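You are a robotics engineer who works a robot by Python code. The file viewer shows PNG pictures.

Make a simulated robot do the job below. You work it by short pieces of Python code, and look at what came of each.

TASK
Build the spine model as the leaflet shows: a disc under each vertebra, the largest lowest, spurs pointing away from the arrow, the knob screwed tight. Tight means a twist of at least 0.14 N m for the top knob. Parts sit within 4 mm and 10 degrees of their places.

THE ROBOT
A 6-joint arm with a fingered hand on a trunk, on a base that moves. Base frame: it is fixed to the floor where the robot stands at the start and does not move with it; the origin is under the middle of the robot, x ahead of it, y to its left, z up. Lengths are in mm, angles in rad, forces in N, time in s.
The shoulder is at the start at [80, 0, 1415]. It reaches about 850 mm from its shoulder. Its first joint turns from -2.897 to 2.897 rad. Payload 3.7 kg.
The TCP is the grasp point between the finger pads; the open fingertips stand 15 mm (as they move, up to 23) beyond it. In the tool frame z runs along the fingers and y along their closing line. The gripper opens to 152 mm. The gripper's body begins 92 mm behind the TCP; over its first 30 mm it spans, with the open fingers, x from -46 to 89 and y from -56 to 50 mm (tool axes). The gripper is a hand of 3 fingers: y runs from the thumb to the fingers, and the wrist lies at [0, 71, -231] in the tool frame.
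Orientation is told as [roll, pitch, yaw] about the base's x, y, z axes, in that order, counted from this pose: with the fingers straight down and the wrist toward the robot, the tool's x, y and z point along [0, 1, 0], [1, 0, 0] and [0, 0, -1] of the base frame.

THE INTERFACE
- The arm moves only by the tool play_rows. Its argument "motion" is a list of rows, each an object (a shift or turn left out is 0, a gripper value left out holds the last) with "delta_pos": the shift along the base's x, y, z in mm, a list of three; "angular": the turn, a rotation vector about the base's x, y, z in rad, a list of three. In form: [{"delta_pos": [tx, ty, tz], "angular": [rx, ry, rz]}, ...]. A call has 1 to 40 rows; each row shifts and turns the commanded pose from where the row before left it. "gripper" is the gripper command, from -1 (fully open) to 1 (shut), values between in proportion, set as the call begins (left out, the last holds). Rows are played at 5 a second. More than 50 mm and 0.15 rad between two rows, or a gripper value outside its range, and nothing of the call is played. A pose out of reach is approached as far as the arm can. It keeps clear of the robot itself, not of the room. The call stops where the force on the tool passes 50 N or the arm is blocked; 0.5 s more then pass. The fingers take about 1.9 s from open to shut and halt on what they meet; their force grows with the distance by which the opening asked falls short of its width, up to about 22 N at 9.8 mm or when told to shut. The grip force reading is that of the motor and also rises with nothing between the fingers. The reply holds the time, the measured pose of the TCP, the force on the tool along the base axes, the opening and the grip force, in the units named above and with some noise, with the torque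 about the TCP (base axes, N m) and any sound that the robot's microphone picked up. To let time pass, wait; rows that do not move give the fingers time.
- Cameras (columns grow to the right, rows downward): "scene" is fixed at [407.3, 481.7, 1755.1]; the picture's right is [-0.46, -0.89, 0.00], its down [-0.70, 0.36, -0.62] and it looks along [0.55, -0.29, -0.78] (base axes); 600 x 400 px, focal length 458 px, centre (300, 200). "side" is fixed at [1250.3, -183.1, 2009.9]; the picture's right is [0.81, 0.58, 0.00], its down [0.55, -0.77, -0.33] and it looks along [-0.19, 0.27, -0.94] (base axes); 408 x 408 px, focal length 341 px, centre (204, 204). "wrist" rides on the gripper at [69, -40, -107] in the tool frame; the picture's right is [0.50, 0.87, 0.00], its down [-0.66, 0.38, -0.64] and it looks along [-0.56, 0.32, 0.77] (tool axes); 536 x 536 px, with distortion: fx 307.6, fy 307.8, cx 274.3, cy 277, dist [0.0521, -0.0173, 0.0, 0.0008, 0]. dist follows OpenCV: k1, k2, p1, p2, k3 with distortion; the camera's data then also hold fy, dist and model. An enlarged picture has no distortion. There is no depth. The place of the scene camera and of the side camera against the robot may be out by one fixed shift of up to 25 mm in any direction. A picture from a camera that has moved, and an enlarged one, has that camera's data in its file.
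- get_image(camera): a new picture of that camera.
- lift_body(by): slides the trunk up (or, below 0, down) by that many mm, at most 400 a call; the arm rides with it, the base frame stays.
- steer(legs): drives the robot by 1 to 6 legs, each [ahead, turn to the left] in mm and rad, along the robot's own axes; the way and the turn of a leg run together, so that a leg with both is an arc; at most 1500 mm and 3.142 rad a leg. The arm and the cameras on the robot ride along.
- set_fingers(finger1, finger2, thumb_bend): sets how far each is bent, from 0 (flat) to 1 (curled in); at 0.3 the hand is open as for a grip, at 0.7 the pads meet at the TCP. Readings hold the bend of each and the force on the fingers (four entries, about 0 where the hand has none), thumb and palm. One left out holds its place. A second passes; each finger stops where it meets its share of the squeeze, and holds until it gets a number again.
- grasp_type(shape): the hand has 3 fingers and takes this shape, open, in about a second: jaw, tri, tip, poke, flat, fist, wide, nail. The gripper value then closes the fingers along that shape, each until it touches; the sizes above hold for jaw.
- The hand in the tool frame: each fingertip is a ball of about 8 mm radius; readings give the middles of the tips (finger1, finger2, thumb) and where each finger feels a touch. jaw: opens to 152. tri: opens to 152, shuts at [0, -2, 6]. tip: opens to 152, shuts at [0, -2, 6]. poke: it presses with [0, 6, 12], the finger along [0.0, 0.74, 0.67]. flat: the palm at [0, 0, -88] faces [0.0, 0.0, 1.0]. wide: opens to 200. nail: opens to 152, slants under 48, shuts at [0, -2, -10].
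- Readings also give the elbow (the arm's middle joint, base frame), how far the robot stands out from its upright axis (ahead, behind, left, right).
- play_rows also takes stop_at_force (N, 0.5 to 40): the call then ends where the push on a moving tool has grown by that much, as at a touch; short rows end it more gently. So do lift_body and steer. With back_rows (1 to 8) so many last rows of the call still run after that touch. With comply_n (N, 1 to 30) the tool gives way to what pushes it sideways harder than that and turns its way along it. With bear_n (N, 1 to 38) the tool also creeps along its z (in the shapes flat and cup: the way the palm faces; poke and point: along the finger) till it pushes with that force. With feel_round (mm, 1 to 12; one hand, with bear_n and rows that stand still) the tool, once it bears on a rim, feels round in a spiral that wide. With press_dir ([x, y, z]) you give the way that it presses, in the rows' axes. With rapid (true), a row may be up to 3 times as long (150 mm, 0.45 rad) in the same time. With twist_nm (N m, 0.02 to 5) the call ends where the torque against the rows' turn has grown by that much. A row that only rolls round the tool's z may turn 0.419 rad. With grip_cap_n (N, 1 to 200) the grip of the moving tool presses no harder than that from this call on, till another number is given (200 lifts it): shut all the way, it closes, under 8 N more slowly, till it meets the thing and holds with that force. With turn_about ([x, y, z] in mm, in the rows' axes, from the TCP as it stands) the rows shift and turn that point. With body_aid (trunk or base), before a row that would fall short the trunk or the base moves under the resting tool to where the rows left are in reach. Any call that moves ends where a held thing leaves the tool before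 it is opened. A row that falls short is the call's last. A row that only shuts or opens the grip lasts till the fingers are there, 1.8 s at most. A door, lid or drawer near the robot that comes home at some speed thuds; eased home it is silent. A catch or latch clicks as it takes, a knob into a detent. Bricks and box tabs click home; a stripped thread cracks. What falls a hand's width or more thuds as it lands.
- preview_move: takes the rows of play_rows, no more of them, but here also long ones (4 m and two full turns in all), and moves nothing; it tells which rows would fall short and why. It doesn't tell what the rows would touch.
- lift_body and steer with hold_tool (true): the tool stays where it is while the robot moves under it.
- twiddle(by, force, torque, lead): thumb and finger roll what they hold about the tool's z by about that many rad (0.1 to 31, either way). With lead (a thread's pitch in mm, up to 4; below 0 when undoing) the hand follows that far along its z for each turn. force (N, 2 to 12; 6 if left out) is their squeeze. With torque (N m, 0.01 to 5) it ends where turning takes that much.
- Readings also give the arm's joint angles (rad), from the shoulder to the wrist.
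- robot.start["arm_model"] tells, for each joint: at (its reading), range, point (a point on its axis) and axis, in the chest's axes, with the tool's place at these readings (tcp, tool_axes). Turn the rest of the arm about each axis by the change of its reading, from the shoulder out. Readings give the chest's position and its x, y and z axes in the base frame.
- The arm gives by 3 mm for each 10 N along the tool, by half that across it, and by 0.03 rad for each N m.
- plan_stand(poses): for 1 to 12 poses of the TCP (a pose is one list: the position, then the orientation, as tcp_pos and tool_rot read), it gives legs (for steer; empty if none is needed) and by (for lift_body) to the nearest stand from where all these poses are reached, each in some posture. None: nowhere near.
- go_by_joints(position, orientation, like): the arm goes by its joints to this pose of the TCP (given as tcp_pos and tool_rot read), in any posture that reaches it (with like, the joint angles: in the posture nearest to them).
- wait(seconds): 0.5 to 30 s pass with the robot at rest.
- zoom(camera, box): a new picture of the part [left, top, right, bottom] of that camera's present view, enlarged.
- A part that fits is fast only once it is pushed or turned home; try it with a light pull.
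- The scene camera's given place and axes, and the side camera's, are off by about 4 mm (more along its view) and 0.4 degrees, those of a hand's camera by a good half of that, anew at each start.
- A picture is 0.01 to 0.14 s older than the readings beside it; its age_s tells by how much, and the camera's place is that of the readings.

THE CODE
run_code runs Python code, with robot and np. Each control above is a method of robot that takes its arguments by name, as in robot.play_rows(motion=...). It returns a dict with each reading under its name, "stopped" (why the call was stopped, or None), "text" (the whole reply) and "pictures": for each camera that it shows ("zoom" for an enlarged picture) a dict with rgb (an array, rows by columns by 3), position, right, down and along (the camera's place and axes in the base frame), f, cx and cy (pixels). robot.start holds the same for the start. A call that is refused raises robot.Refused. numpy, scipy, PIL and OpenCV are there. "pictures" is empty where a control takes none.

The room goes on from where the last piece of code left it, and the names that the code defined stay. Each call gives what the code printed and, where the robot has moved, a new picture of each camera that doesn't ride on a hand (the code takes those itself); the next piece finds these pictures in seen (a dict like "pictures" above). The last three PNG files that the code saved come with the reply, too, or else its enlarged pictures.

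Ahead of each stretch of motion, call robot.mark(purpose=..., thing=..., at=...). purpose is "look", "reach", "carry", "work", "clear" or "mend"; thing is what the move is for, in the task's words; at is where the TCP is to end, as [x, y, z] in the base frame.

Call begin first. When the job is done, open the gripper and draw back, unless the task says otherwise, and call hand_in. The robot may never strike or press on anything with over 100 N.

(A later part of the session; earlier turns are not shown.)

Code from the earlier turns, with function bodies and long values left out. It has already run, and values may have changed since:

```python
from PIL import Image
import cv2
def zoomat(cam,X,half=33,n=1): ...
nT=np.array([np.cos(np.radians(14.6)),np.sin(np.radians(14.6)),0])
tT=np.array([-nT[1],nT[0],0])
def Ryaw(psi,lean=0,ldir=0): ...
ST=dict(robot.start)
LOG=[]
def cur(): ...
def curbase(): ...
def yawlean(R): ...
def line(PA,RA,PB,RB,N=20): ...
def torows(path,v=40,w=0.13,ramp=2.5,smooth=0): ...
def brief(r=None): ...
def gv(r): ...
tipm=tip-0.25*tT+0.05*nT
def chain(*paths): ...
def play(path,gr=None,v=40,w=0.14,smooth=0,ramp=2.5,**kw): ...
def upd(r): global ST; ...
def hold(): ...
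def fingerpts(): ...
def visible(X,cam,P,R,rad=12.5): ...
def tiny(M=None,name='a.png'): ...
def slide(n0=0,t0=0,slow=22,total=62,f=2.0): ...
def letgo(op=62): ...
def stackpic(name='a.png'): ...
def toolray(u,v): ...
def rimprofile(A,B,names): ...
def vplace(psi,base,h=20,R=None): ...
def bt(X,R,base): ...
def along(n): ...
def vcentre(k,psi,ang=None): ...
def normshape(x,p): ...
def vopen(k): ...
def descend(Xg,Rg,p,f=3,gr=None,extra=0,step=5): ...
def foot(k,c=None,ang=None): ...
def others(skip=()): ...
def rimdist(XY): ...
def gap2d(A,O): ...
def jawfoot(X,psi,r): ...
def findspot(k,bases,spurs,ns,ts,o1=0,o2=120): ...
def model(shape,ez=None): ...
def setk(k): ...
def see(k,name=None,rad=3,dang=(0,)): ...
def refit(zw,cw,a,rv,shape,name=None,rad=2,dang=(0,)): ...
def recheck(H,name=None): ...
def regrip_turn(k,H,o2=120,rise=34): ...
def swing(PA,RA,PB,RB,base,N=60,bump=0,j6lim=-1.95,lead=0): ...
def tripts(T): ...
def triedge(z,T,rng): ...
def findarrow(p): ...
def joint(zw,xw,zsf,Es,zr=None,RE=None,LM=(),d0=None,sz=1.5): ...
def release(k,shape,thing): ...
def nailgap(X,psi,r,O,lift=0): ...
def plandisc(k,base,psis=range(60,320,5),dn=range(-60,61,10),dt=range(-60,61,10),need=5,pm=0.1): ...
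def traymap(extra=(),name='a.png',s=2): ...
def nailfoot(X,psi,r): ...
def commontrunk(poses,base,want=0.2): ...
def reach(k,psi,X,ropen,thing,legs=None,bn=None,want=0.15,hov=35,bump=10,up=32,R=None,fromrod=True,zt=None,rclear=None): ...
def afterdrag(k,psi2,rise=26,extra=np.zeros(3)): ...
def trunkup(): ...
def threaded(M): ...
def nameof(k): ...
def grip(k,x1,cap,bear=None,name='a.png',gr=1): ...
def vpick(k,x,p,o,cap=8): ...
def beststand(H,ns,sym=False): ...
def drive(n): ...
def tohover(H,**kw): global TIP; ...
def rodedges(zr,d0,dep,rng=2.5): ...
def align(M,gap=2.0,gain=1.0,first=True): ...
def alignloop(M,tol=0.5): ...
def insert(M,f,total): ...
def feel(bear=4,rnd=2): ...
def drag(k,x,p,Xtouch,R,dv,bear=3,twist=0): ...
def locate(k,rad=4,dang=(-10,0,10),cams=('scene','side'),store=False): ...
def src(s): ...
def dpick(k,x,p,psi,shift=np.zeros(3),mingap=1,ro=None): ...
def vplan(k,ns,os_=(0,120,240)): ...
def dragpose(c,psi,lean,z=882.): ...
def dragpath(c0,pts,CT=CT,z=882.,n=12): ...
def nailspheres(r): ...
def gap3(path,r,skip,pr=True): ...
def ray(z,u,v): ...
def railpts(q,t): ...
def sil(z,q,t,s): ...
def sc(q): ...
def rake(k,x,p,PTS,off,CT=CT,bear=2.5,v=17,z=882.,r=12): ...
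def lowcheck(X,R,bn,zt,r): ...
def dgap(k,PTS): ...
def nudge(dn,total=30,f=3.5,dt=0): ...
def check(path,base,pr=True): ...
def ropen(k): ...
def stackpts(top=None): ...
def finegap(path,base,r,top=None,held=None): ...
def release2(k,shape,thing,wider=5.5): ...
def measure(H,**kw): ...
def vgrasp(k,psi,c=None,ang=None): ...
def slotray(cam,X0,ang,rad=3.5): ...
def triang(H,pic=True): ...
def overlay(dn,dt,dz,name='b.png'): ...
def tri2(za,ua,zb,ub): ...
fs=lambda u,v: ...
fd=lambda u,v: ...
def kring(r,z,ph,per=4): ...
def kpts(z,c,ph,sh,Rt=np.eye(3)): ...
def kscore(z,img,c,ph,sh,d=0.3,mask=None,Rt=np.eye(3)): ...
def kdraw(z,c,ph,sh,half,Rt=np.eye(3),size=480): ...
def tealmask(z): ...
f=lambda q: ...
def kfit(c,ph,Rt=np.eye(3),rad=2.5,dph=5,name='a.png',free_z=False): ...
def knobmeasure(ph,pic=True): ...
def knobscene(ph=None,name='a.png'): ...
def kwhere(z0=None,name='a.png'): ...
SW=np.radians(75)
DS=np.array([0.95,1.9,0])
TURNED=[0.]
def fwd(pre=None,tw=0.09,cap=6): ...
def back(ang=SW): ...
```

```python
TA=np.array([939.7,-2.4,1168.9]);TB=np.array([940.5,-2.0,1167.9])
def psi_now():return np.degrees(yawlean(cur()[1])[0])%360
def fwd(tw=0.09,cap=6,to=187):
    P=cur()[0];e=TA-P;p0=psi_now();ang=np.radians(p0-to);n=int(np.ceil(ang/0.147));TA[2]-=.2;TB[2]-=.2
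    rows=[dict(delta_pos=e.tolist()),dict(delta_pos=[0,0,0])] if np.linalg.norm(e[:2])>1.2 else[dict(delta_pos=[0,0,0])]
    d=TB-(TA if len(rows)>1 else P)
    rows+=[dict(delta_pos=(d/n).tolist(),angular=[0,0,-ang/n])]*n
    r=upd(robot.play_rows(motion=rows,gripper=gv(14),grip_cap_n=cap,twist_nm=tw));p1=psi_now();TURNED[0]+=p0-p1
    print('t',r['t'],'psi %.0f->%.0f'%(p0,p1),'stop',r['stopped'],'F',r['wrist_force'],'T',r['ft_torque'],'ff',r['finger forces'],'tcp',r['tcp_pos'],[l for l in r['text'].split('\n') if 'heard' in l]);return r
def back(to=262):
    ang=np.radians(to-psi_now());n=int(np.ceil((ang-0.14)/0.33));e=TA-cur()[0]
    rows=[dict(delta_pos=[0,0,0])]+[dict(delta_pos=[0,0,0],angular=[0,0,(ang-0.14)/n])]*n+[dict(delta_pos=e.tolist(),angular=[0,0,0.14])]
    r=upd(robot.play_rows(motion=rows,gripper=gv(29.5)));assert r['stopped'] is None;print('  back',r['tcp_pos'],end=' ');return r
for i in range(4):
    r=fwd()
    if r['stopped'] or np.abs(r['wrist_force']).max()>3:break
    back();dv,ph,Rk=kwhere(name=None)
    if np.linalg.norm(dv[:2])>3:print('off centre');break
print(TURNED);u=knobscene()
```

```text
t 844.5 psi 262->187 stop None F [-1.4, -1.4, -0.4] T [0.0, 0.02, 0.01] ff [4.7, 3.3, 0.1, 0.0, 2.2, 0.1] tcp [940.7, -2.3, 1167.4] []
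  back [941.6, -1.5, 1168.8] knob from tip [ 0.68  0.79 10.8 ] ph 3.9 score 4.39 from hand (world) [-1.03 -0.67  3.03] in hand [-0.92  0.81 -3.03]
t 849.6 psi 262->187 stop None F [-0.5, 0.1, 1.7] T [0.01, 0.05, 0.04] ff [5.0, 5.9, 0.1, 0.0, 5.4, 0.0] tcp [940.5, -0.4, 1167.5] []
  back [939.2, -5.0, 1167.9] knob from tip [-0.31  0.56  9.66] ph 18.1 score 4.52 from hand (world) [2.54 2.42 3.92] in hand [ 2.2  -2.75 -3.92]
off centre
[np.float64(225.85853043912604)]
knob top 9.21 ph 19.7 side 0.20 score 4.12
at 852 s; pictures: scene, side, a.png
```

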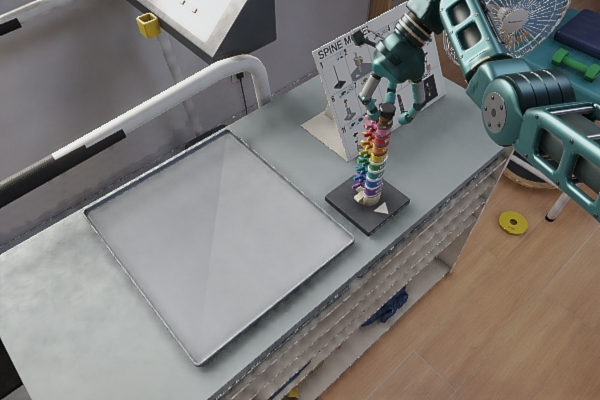

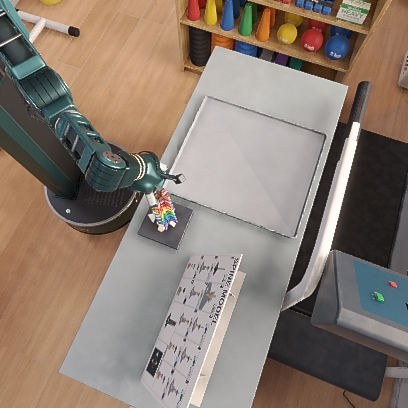

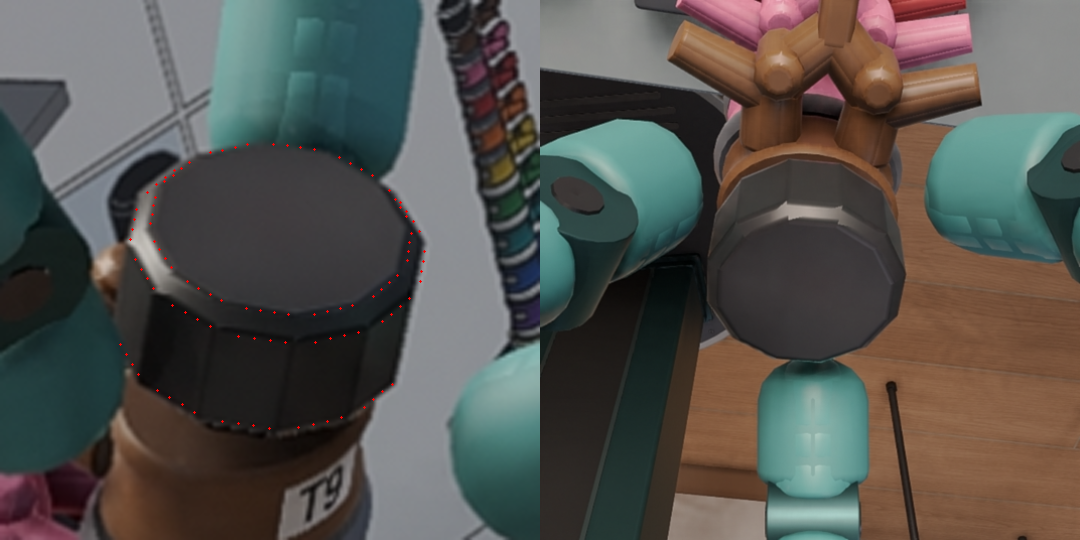

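```python
def fwd(pre=None,tw=0.09,cap=6,ang=SW):
    n=int(np.ceil(ang/0.147));p0=psi_now()
    rows=([] if pre is None else[dict(delta_pos=pre)])+[dict(delta_pos=[0,0,0])]+[dict(delta_pos=[0,0,-0.17*ang/n],angular=[0,0,-ang/n])]*n
    r=upd(robot.play_rows(motion=rows,gripper=gv(14),grip_cap_n=cap,twist_nm=tw));p1=psi_now();TURNED[0]+=p0-p1
    print('t',r['t'],'psi %.0f->%.0f'%(p0,p1),'stop',r['stopped'],'F',r['wrist_force'],'T',r['ft_torque'],'ff',r['finger forces'],'tcp',r['tcp_pos'],[l for l in r['text'].split('\n') if 'heard' in l]);return r
def back(ang=SW):
    n=int(np.ceil((ang-0.14)/0.33))
    rows=[dict(delta_pos=[0,0,0])]+[dict(delta_pos=[0,0,0],angular=[0,0,(ang-0.14)/n])]*n+[dict(delta_pos=[0,0,0],angular=[0,0,0.14])]
    r=upd(robot.play_rows(motion=rows,gripper=gv(29.5)));assert r['stopped'] is None;print('  back',r['tcp_pos'],end=' ');return r
for i in range(5):
    r=fwd(pre=[1.7,1.9,0.4] if i==0 else None)
    if r['stopped'] or np.abs(r['wrist_force']).max()>3:break
    back();dv,ph,Rk=kwhere(9-0.2*i,name=None)
    if np.linalg.norm(dv[:2])>3:print('off centre');break
print(TURNED);u=knobscene()
```

```text
t 854.6 psi 263->187 stop None F [0.2, -0.5, 0.2] T [0.02, 0.02, 0.03] ff [2.5, 2.7, 0.0, 0.0, 2.6, 0.0] tcp [941.9, -1.4, 1166.9] []
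  back [941.7, -1.8, 1167.4] knob from tip [-1.02  1.5   9.28] ph 6.7 score 4.66 from hand (world) [0.52 0.14 2.62] in hand [ 0.5  -0.22 -2.62]
t 860.5 psi 262->188 stop None F [1.4, -1.4, -1.3] T [-0.03, -0.03, 0.03] ff [4.0, 2.8, 0.0, 0.0, 4.7, 0.1] tcp [941.8, -1.5, 1167.3] []
  back [938.6, -2.9, 1168.4] knob from tip [-0.48  1.55  9.26] ph 24.4 score 4.73 from hand (world) [ 1.57 -0.13  1.54] in hand [ 1.58 -0.09 -1.54]
t 866.1 psi 262->187 stop None F [1.3, 1.5, 0.2] T [0.01, -0.01, 0.04] ff [3.7, 3.7, 0.1, 0.0, 5.2, 0.0] tcp [940.7, -1.1, 1169.7] []
  back [940.3, -4.4, 1169.6] knob from tip [-0.    1.69  9.95] ph 10.5 score 4.61 from hand (world) [0.91 0.53 0.41] in hand [ 0.83 -0.65 -0.41]
t 872.2 psi 262->187 stop None F [0.6, 2.2, 0.6] T [0.04, 0.0, 0.07] ff [4.7, 6.3, 0.0, 0.0, 6.7, 0.0] tcp [941.5, -1.2, 1168.4] []
  back [941.0, -1.7, 1167.9] knob from tip [-0.01  1.06  6.96] ph 28.9 score 4.80 from hand (world) [0.61 0.3  1.3 ] in hand [ 0.56 -0.38 -1.31]
t 878.0 psi 262->187 stop None F [-1.0, -0.7, 0.1] T [0.01, 0.02, 0.04] ff [3.7, 2.4, 0.0, 0.0, 3.2, 0.0] tcp [941.9, -2.8, 1169.5] []
  back [941.9, -2.3, 1169.6] knob from tip [-0.54  1.9   9.24] ph 16.4 score 4.60 from hand (world) [-0.13 -0.17  1.39] in hand [-0.12  0.18 -1.39]
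[np.float64(600.8576598233926)]
knob top 8.25 ph 21.8 side 0.07 score 4.32
at 881 s; pictures: scene, side, a.png
```

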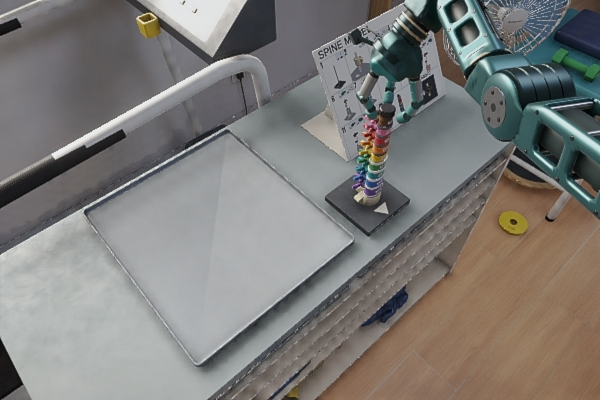

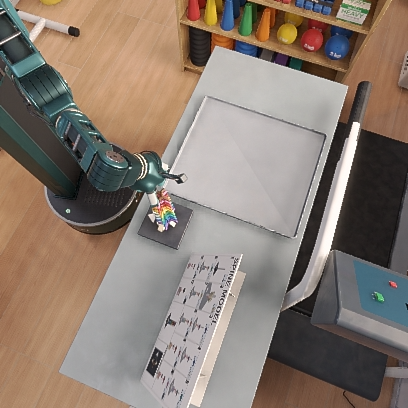

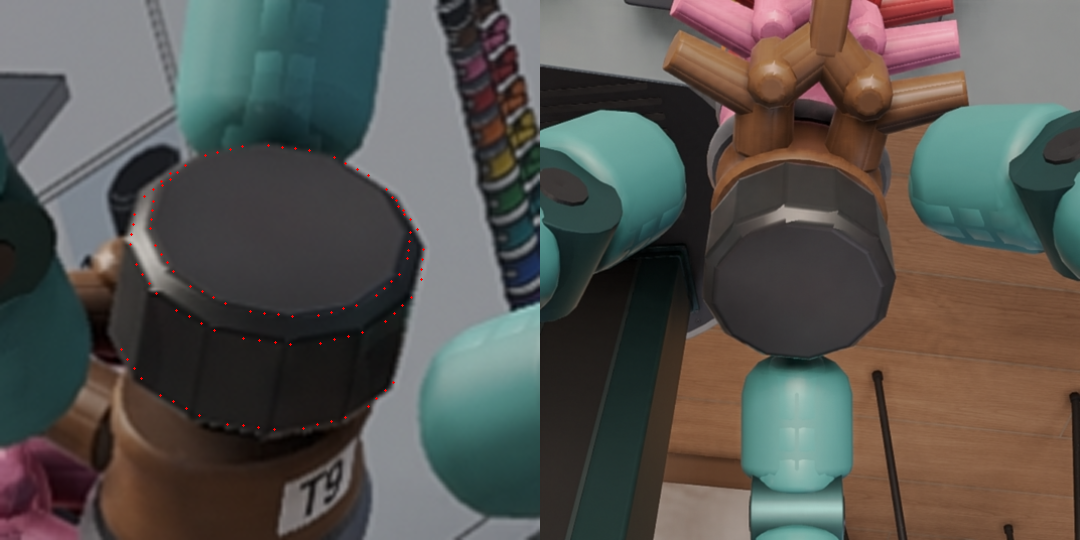

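```python
for i in range(5):
    r=fwd(pre=[0.4,0.1,-1.0] if i==0 else None)
    if r['stopped'] or np.abs(r['wrist_force']).max()>3 or r['ft_torque'][2]>0.11:break
    back();dv,ph,Rk=kwhere(8-0.2*i,name=None)
    if np.linalg.norm(dv[:2])>3:print('off centre');break
print(TURNED);u=knobscene();print(ST['text'])
```

```text
t 883.3 psi 262->187 stop None F [1.4, -1.6, 0.3] T [-0.03, 0.02, 0.04] ff [4.9, 4.0, 0.0, 0.0, 4.0, 0.0] tcp [940.7, -2.6, 1166.6] []
  back [942.4, -0.6, 1167.1] knob from tip [-0.16  0.59  8.03] ph 5.6 score 4.42 from hand (world) [-1.14 -1.09  2.46] in hand [-0.98  1.23 -2.46]
t 888.7 psi 262->187 stop None F [-1.2, 0.0, -0.6] T [0.0, 0.03, 0.07] ff [2.4, 2.1, 0.0, 0.0, 1.8, 0.0] tcp [941.1, -2.5, 1168.8] []
  back [941.5, -2.4, 1168.5] knob from tip [-0.11 -0.42  9.08] ph 10.6 score 4.63 from hand (world) [-0.57 -0.06  2.  ] in hand [-0.56  0.13 -2.  ]
t 893.1 psi 262->237 stop stopped in row 5: the torque grew by the amount asked; the commanded pose is now the measured one F [-0.2, 1.2, 0.8] T [0.0, 0.0, 0.06] ff [4.3, 5.1, 0.0, 0.0, 6.1, 0.1] tcp [939.9, -1.3, 1167.8] []
[np.float64(776.7540986344295)]
knob top 7.89 ph 3.2 side 0.22 score 2.74
t: 893.1
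tcp_pos: [939.9, -1.3, 1167.8]
tool_rot: [-0.008, 0.003, -2.147]
wrist_force: [-0.2, 1.2, 0.8]
ft_torque: [0.0, 0.0, 0.06]
grip_width: 27.3
gripper_force: 5.8
shape: tip
bend: [0.63, 0.63, 0.63]
finger forces: [4.3, 5.1, 0.0, 0.0, 6.1, 0.1]
fingertips: [[19.0, 10.8, 6.1], [-19.0, 10.7, 5.9], [0.1, -20.4, 6.6]]
touch: [[13.2, 7.8, 6.2], [-13.6, 7.8, 6.0], [-0.3, -15.6, 5.7]]
joint angles: [0.759, 1.004, 0.0, 0.99, 0.677, -1.721, 2.066]
elbow: [659.7, 5.5, 1324.2]
joints allow a turn about the tool's z of: [0.873, -0.524]
trunk travel left (down, up): [-837.0, 3.0]
robot x, y, heading: [294.6, 53.9, 0.476]
stands out: [645.0, 268.0, 304.0, 445.0]
chest position: [295.3, 57.5, 1476.3]
chest axes: [[0.8894, 0.4572, -0.0004], [-0.4572, 0.8894, -0.0001], [0.0003, 0.0002, 1.0]]
stopped in row 5: the torque grew by the amount asked; the commanded pose is now the measured one
at 893 s; pictures: scene, side, a.png
```

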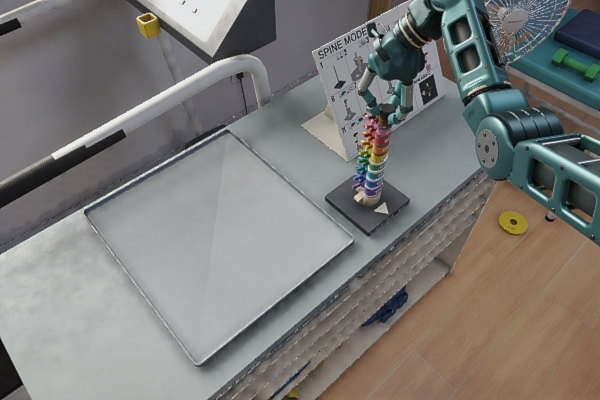

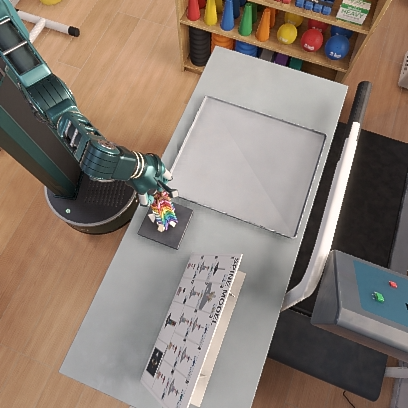

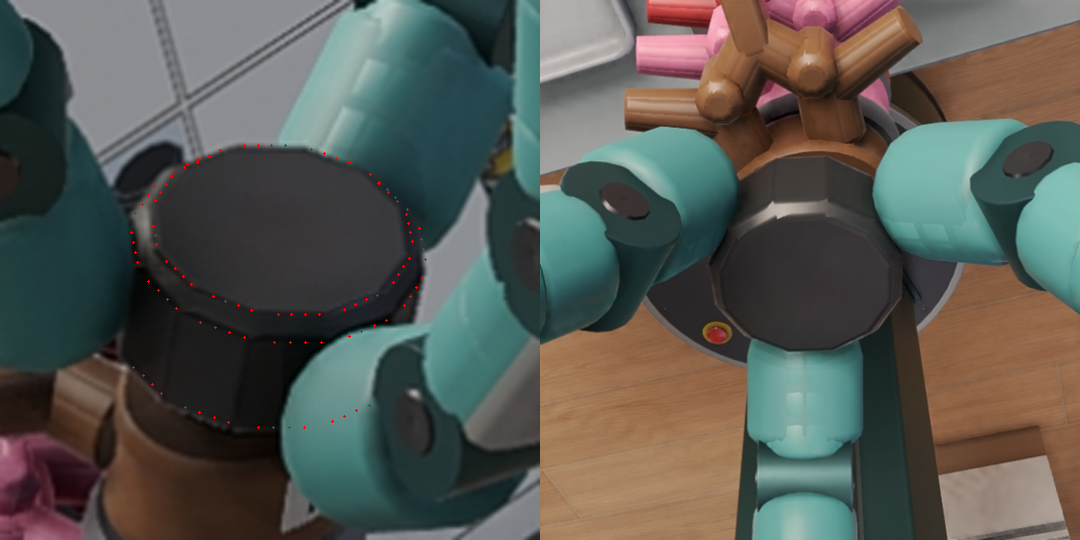

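```python
p0=psi_now();dv,ph0,Rk=kwhere(7.9,name=None)
rows=[dict(delta_pos=[0,0,0])]+[dict(delta_pos=[0,0,0],angular=[0,0,-0.04])]*20
r=upd(robot.play_rows(motion=rows,gripper=gv(12),grip_cap_n=13,twist_nm=0.14));print(r['text']);print('turned',p0-psi_now())
dv,ph1,Rk=kwhere(7.9)
```

```text
knob from tip [-0.15  0.44  7.74] ph 12.8 score 3.28 from hand (world) [ 0.14 -0.24  2.18] in hand [ 0.23  0.12 -2.19]
t: 895.4
tcp_pos: [940.0, -1.1, 1167.5]
tool_rot: [-0.008, 0.003, -2.272]
wrist_force: [-1.1, 0.3, -0.3]
ft_torque: [0.02, -0.03, 0.19]
grip_width: 27.4
gripper_force: 13.7
shape: tip
bend: [0.63, 0.63, 0.63]
finger forces: [10.8, 11.4, 0.0, 0.0, 12.1, 0.1]
fingertips: [[19.0, 10.8, 6.1], [-17.4, 11.5, 6.3], [-0.4, -20.1, 6.7]]
touch: [[13.7, 7.3, 5.2], [-13.7, 7.2, 5.7], [0.0, -14.9, 5.5]]
joint angles: [0.752, 0.974, 0.0, 1.056, 0.635, -1.677, 2.183]
elbow: [654.3, 10.0, 1311.2]
joints allow a turn about the tool's z of: [0.873, -0.698]
trunk travel left (down, up): [-837.0, 3.0]
robot x, y, heading: [294.6, 53.9, 0.476]
stands out: [638.0, 268.0, 304.0, 436.0]
chest position: [295.0, 57.0, 1476.3]
chest axes: [[0.8894, 0.4571, 0.0], [-0.4571, 0.8894, 0.0001], [0.0, -0.0001, 1.0]]
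stopped in row 5: the torque grew by the amount asked; the commanded pose is now the measured one
turned 7.161972439135269
knob from tip [-0.48  1.42  8.86] ph 2.8 score 3.32 from hand (world) [-0.15 -0.41  2.13] in hand [ 0.13  0.4  -2.13]
at 895 s; pictures: scene, side, a.png
```

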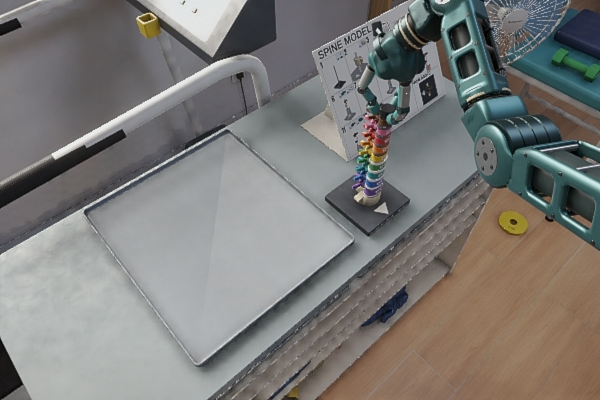

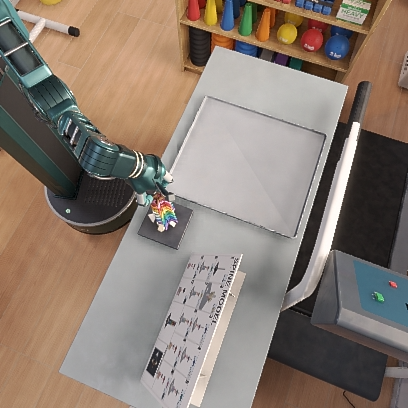

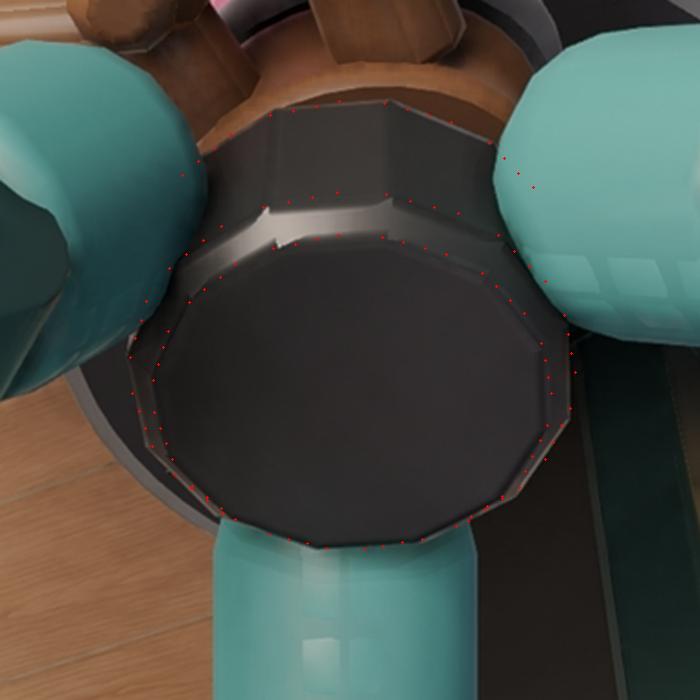

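```python
free=[l['ft_torque'][2] for l in LOG if l['t']>690 and max(l['finger forces'])<0.5];print('free',np.round(np.mean(free),3),np.round(np.std(free),3),len(free))
T=[]
for i in range(4):
    r=upd(robot.wait(seconds=0.5));T.append(r['ft_torque'][2])
print(T,np.mean(T),r['finger forces'],[l for l in r['text'].split('\n') if 'heard' in l or 'mean' in l]);tiny()
```

```text
free -0.003 0.017 20
[0.11, 0.17, 0.17, 0.14] 0.14750000000000002 [11.1, 11.5, 0.0, 0.0, 12.0, 0.0] ['mean force: [-0.41, -0.08, 0.02]']
at 897 s; pictures: scene, side, a.png
```

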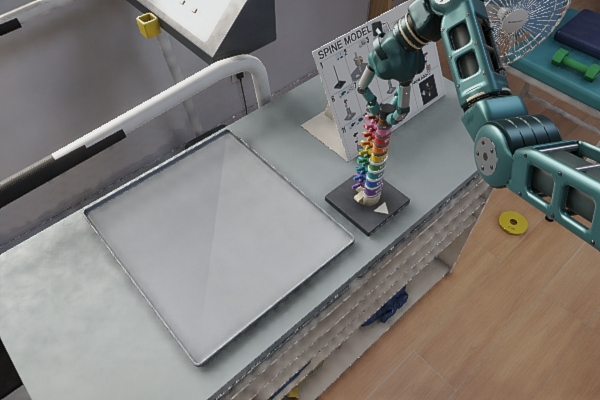

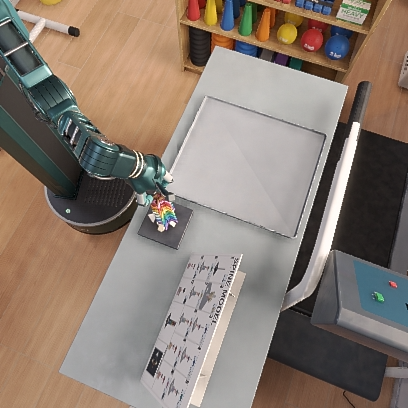

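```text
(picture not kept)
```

```python
p0=psi_now()
r=upd(robot.play_rows(motion=[dict(delta_pos=[0,0,0],angular=[0,0,-0.018])]*6,twist_nm=0.075));print(r['stopped'],'turned %.1f'%(p0-psi_now()),r['ft_torque'],r['finger forces'],[l for l in r['text'].split('\n') if 'heard' in l])
T=[r['ft_torque'][2]]
for i in range(3):
    r=upd(robot.wait(seconds=0.5));T.append(r['ft_torque'][2]);print([l for l in r['text'].split('\n') if 'heard' in l],end='')
print(T,np.mean(T));dv,ph2,Rk=kwhere(7.9)
```

```text
stopped in row 6: the torque grew by the amount asked; the commanded pose is now the measured one turned 4.5 [0.02, -0.01, 0.2] [11.2, 11.6, 0.1, 0.0, 13.3, 0.0] []
[][][][0.2, 0.2, 0.24, 0.21] 0.2125
knob from tip [-0.31 -0.75  7.83] ph 23.7 score 3.46 from hand (world) [ 0.14 -0.47  2.53] in hand [ 0.41  0.24 -2.53]
at 902 s; pictures: scene, side, a.png
```

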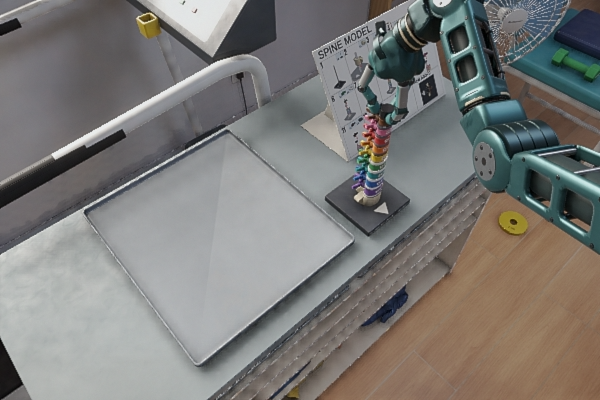

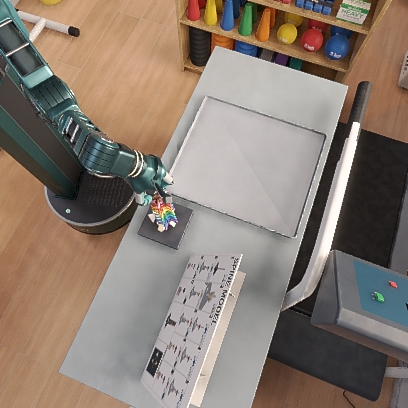

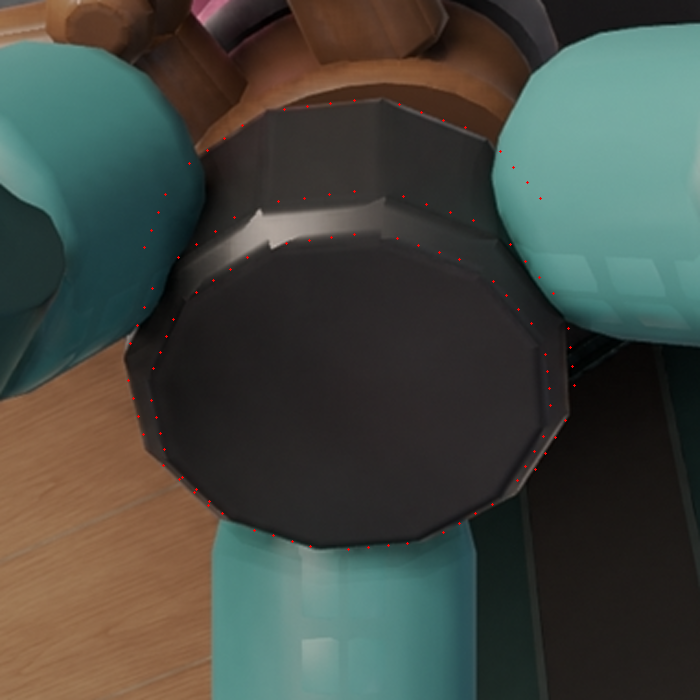

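```python
P,R=cur();b=curbase();PB=880*nT-60*tT+[0,0,1235];P1=P+[0,0,42]
path=chain(line(P,R,P1,R,8),swing(P1,R,PB,Ryaw(228),b,N=40,bump=5));assert check(path,b)>0.03
robot.mark(purpose='clear',thing='knob',at=np.round(PB).tolist())
upd(robot.play_rows(motion=[dict(delta_pos=[0,0,0])],gripper=gv(31)));hold();assert max(ST['finger forces'])<1
r=play(line(cur()[0],R,cur()[0]+[0,0,40],R,8),v=20,ramp=1.5) if False else None
rows=[dict(delta_pos=[0,0,v]) for v in(6,14)]+torows(chain(line(P+[0,0,20],R,P1,R,5),swing(P1,R,PB,Ryaw(228),b,N=40,bump=5)),v=30,ramp=1.5,smooth=1)
assert 'every row is in reach' in robot.preview_move(motion=rows)['text']
r=upd(robot.play_rows(motion=rows[:3]));r=upd(robot.play_rows(motion=rows[3:],gripper=-1,grip_cap_n=200));brief()
z=robot.zoom(camera='scene',box=[318,92,438,242])['pictures']['zoom'];z2=zoomat('scene',tipm-[0,0,25],33,2);z3=zoomat('scene',tipm-[0,0,260],40,2);z4=zoomat('side',tipm-[0,0,150],45,2)
Image.fromarray(cv2.resize(z['rgb'].astype(np.uint8),None,fx=1.6,fy=1.6,interpolation=cv2.INTER_CUBIC)).save('a.png')
Image.fromarray(np.hstack([z2['rgb'][:,120:480],z3['rgb'][:,80:520],z4['rgb'][:400]]).astype(np.uint8)).save('b.png')
```

```text
margin min 0.054 end 0.054, max joint step 0.01, max lean 0.5, zmin 1167 q end [ 0.44  0.83  1.71  0.52 -1.95  2.68]
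   w 46.7 ff [0.0, 0.0, 0.1, 0.1, 0.0, 0.0] tips [[26.7, 15.1, 5.6], [-26.7, 14.5, 5.5], [-0.4, -31.0, 6.3]] touch None
t 905.9 stop None tcp [ 867.2  161.8 1234.4] psi -132.4 lean [ 0.25 -0.15] F [0.2, 0.3, -0.9] w 151.6 gf 0.2 ff [0.0, 0.1, 0.0, 0.1, 0.0, 0.1] q [0.442, 0.824, 0.0, 1.702, 0.518, -1.943, 2.684] chest [294.0, 58.1, 1476.7]
at 906 s; pictures: scene, side, a.png, b.png
```

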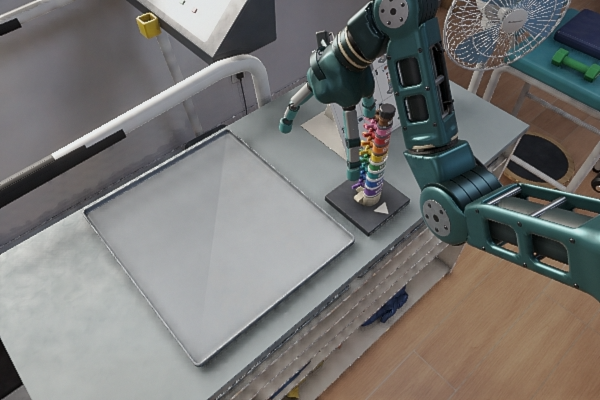

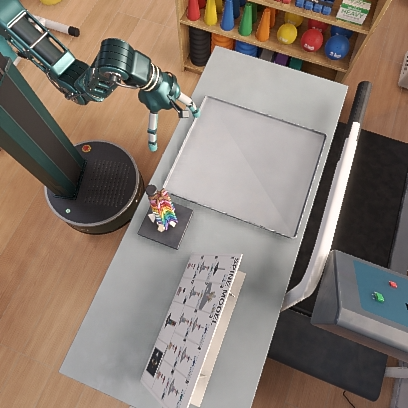

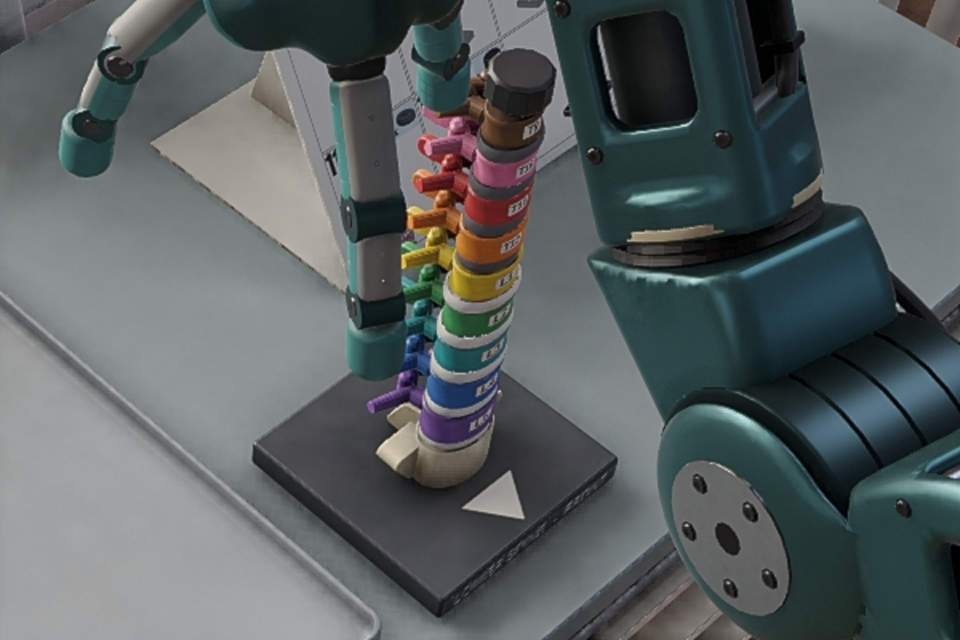

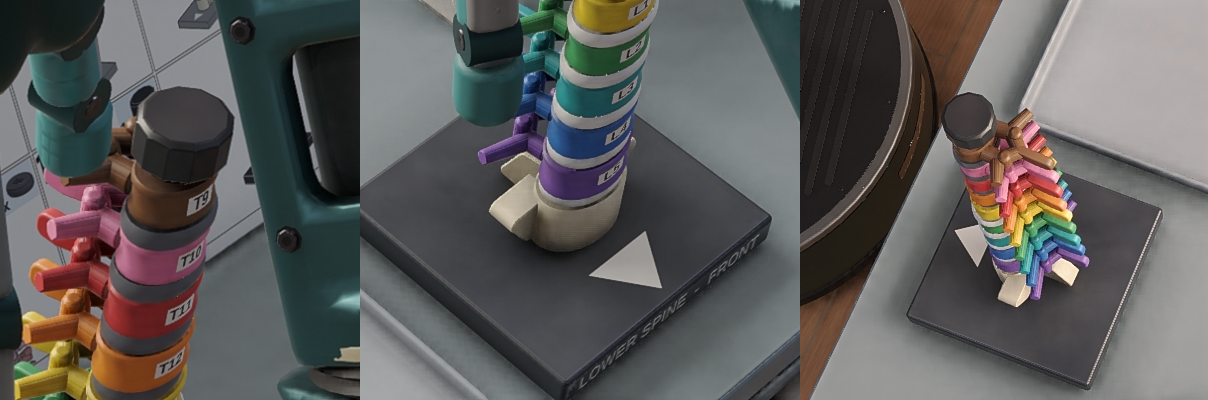

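Request:
hand_in()

```text
Handed in.
```

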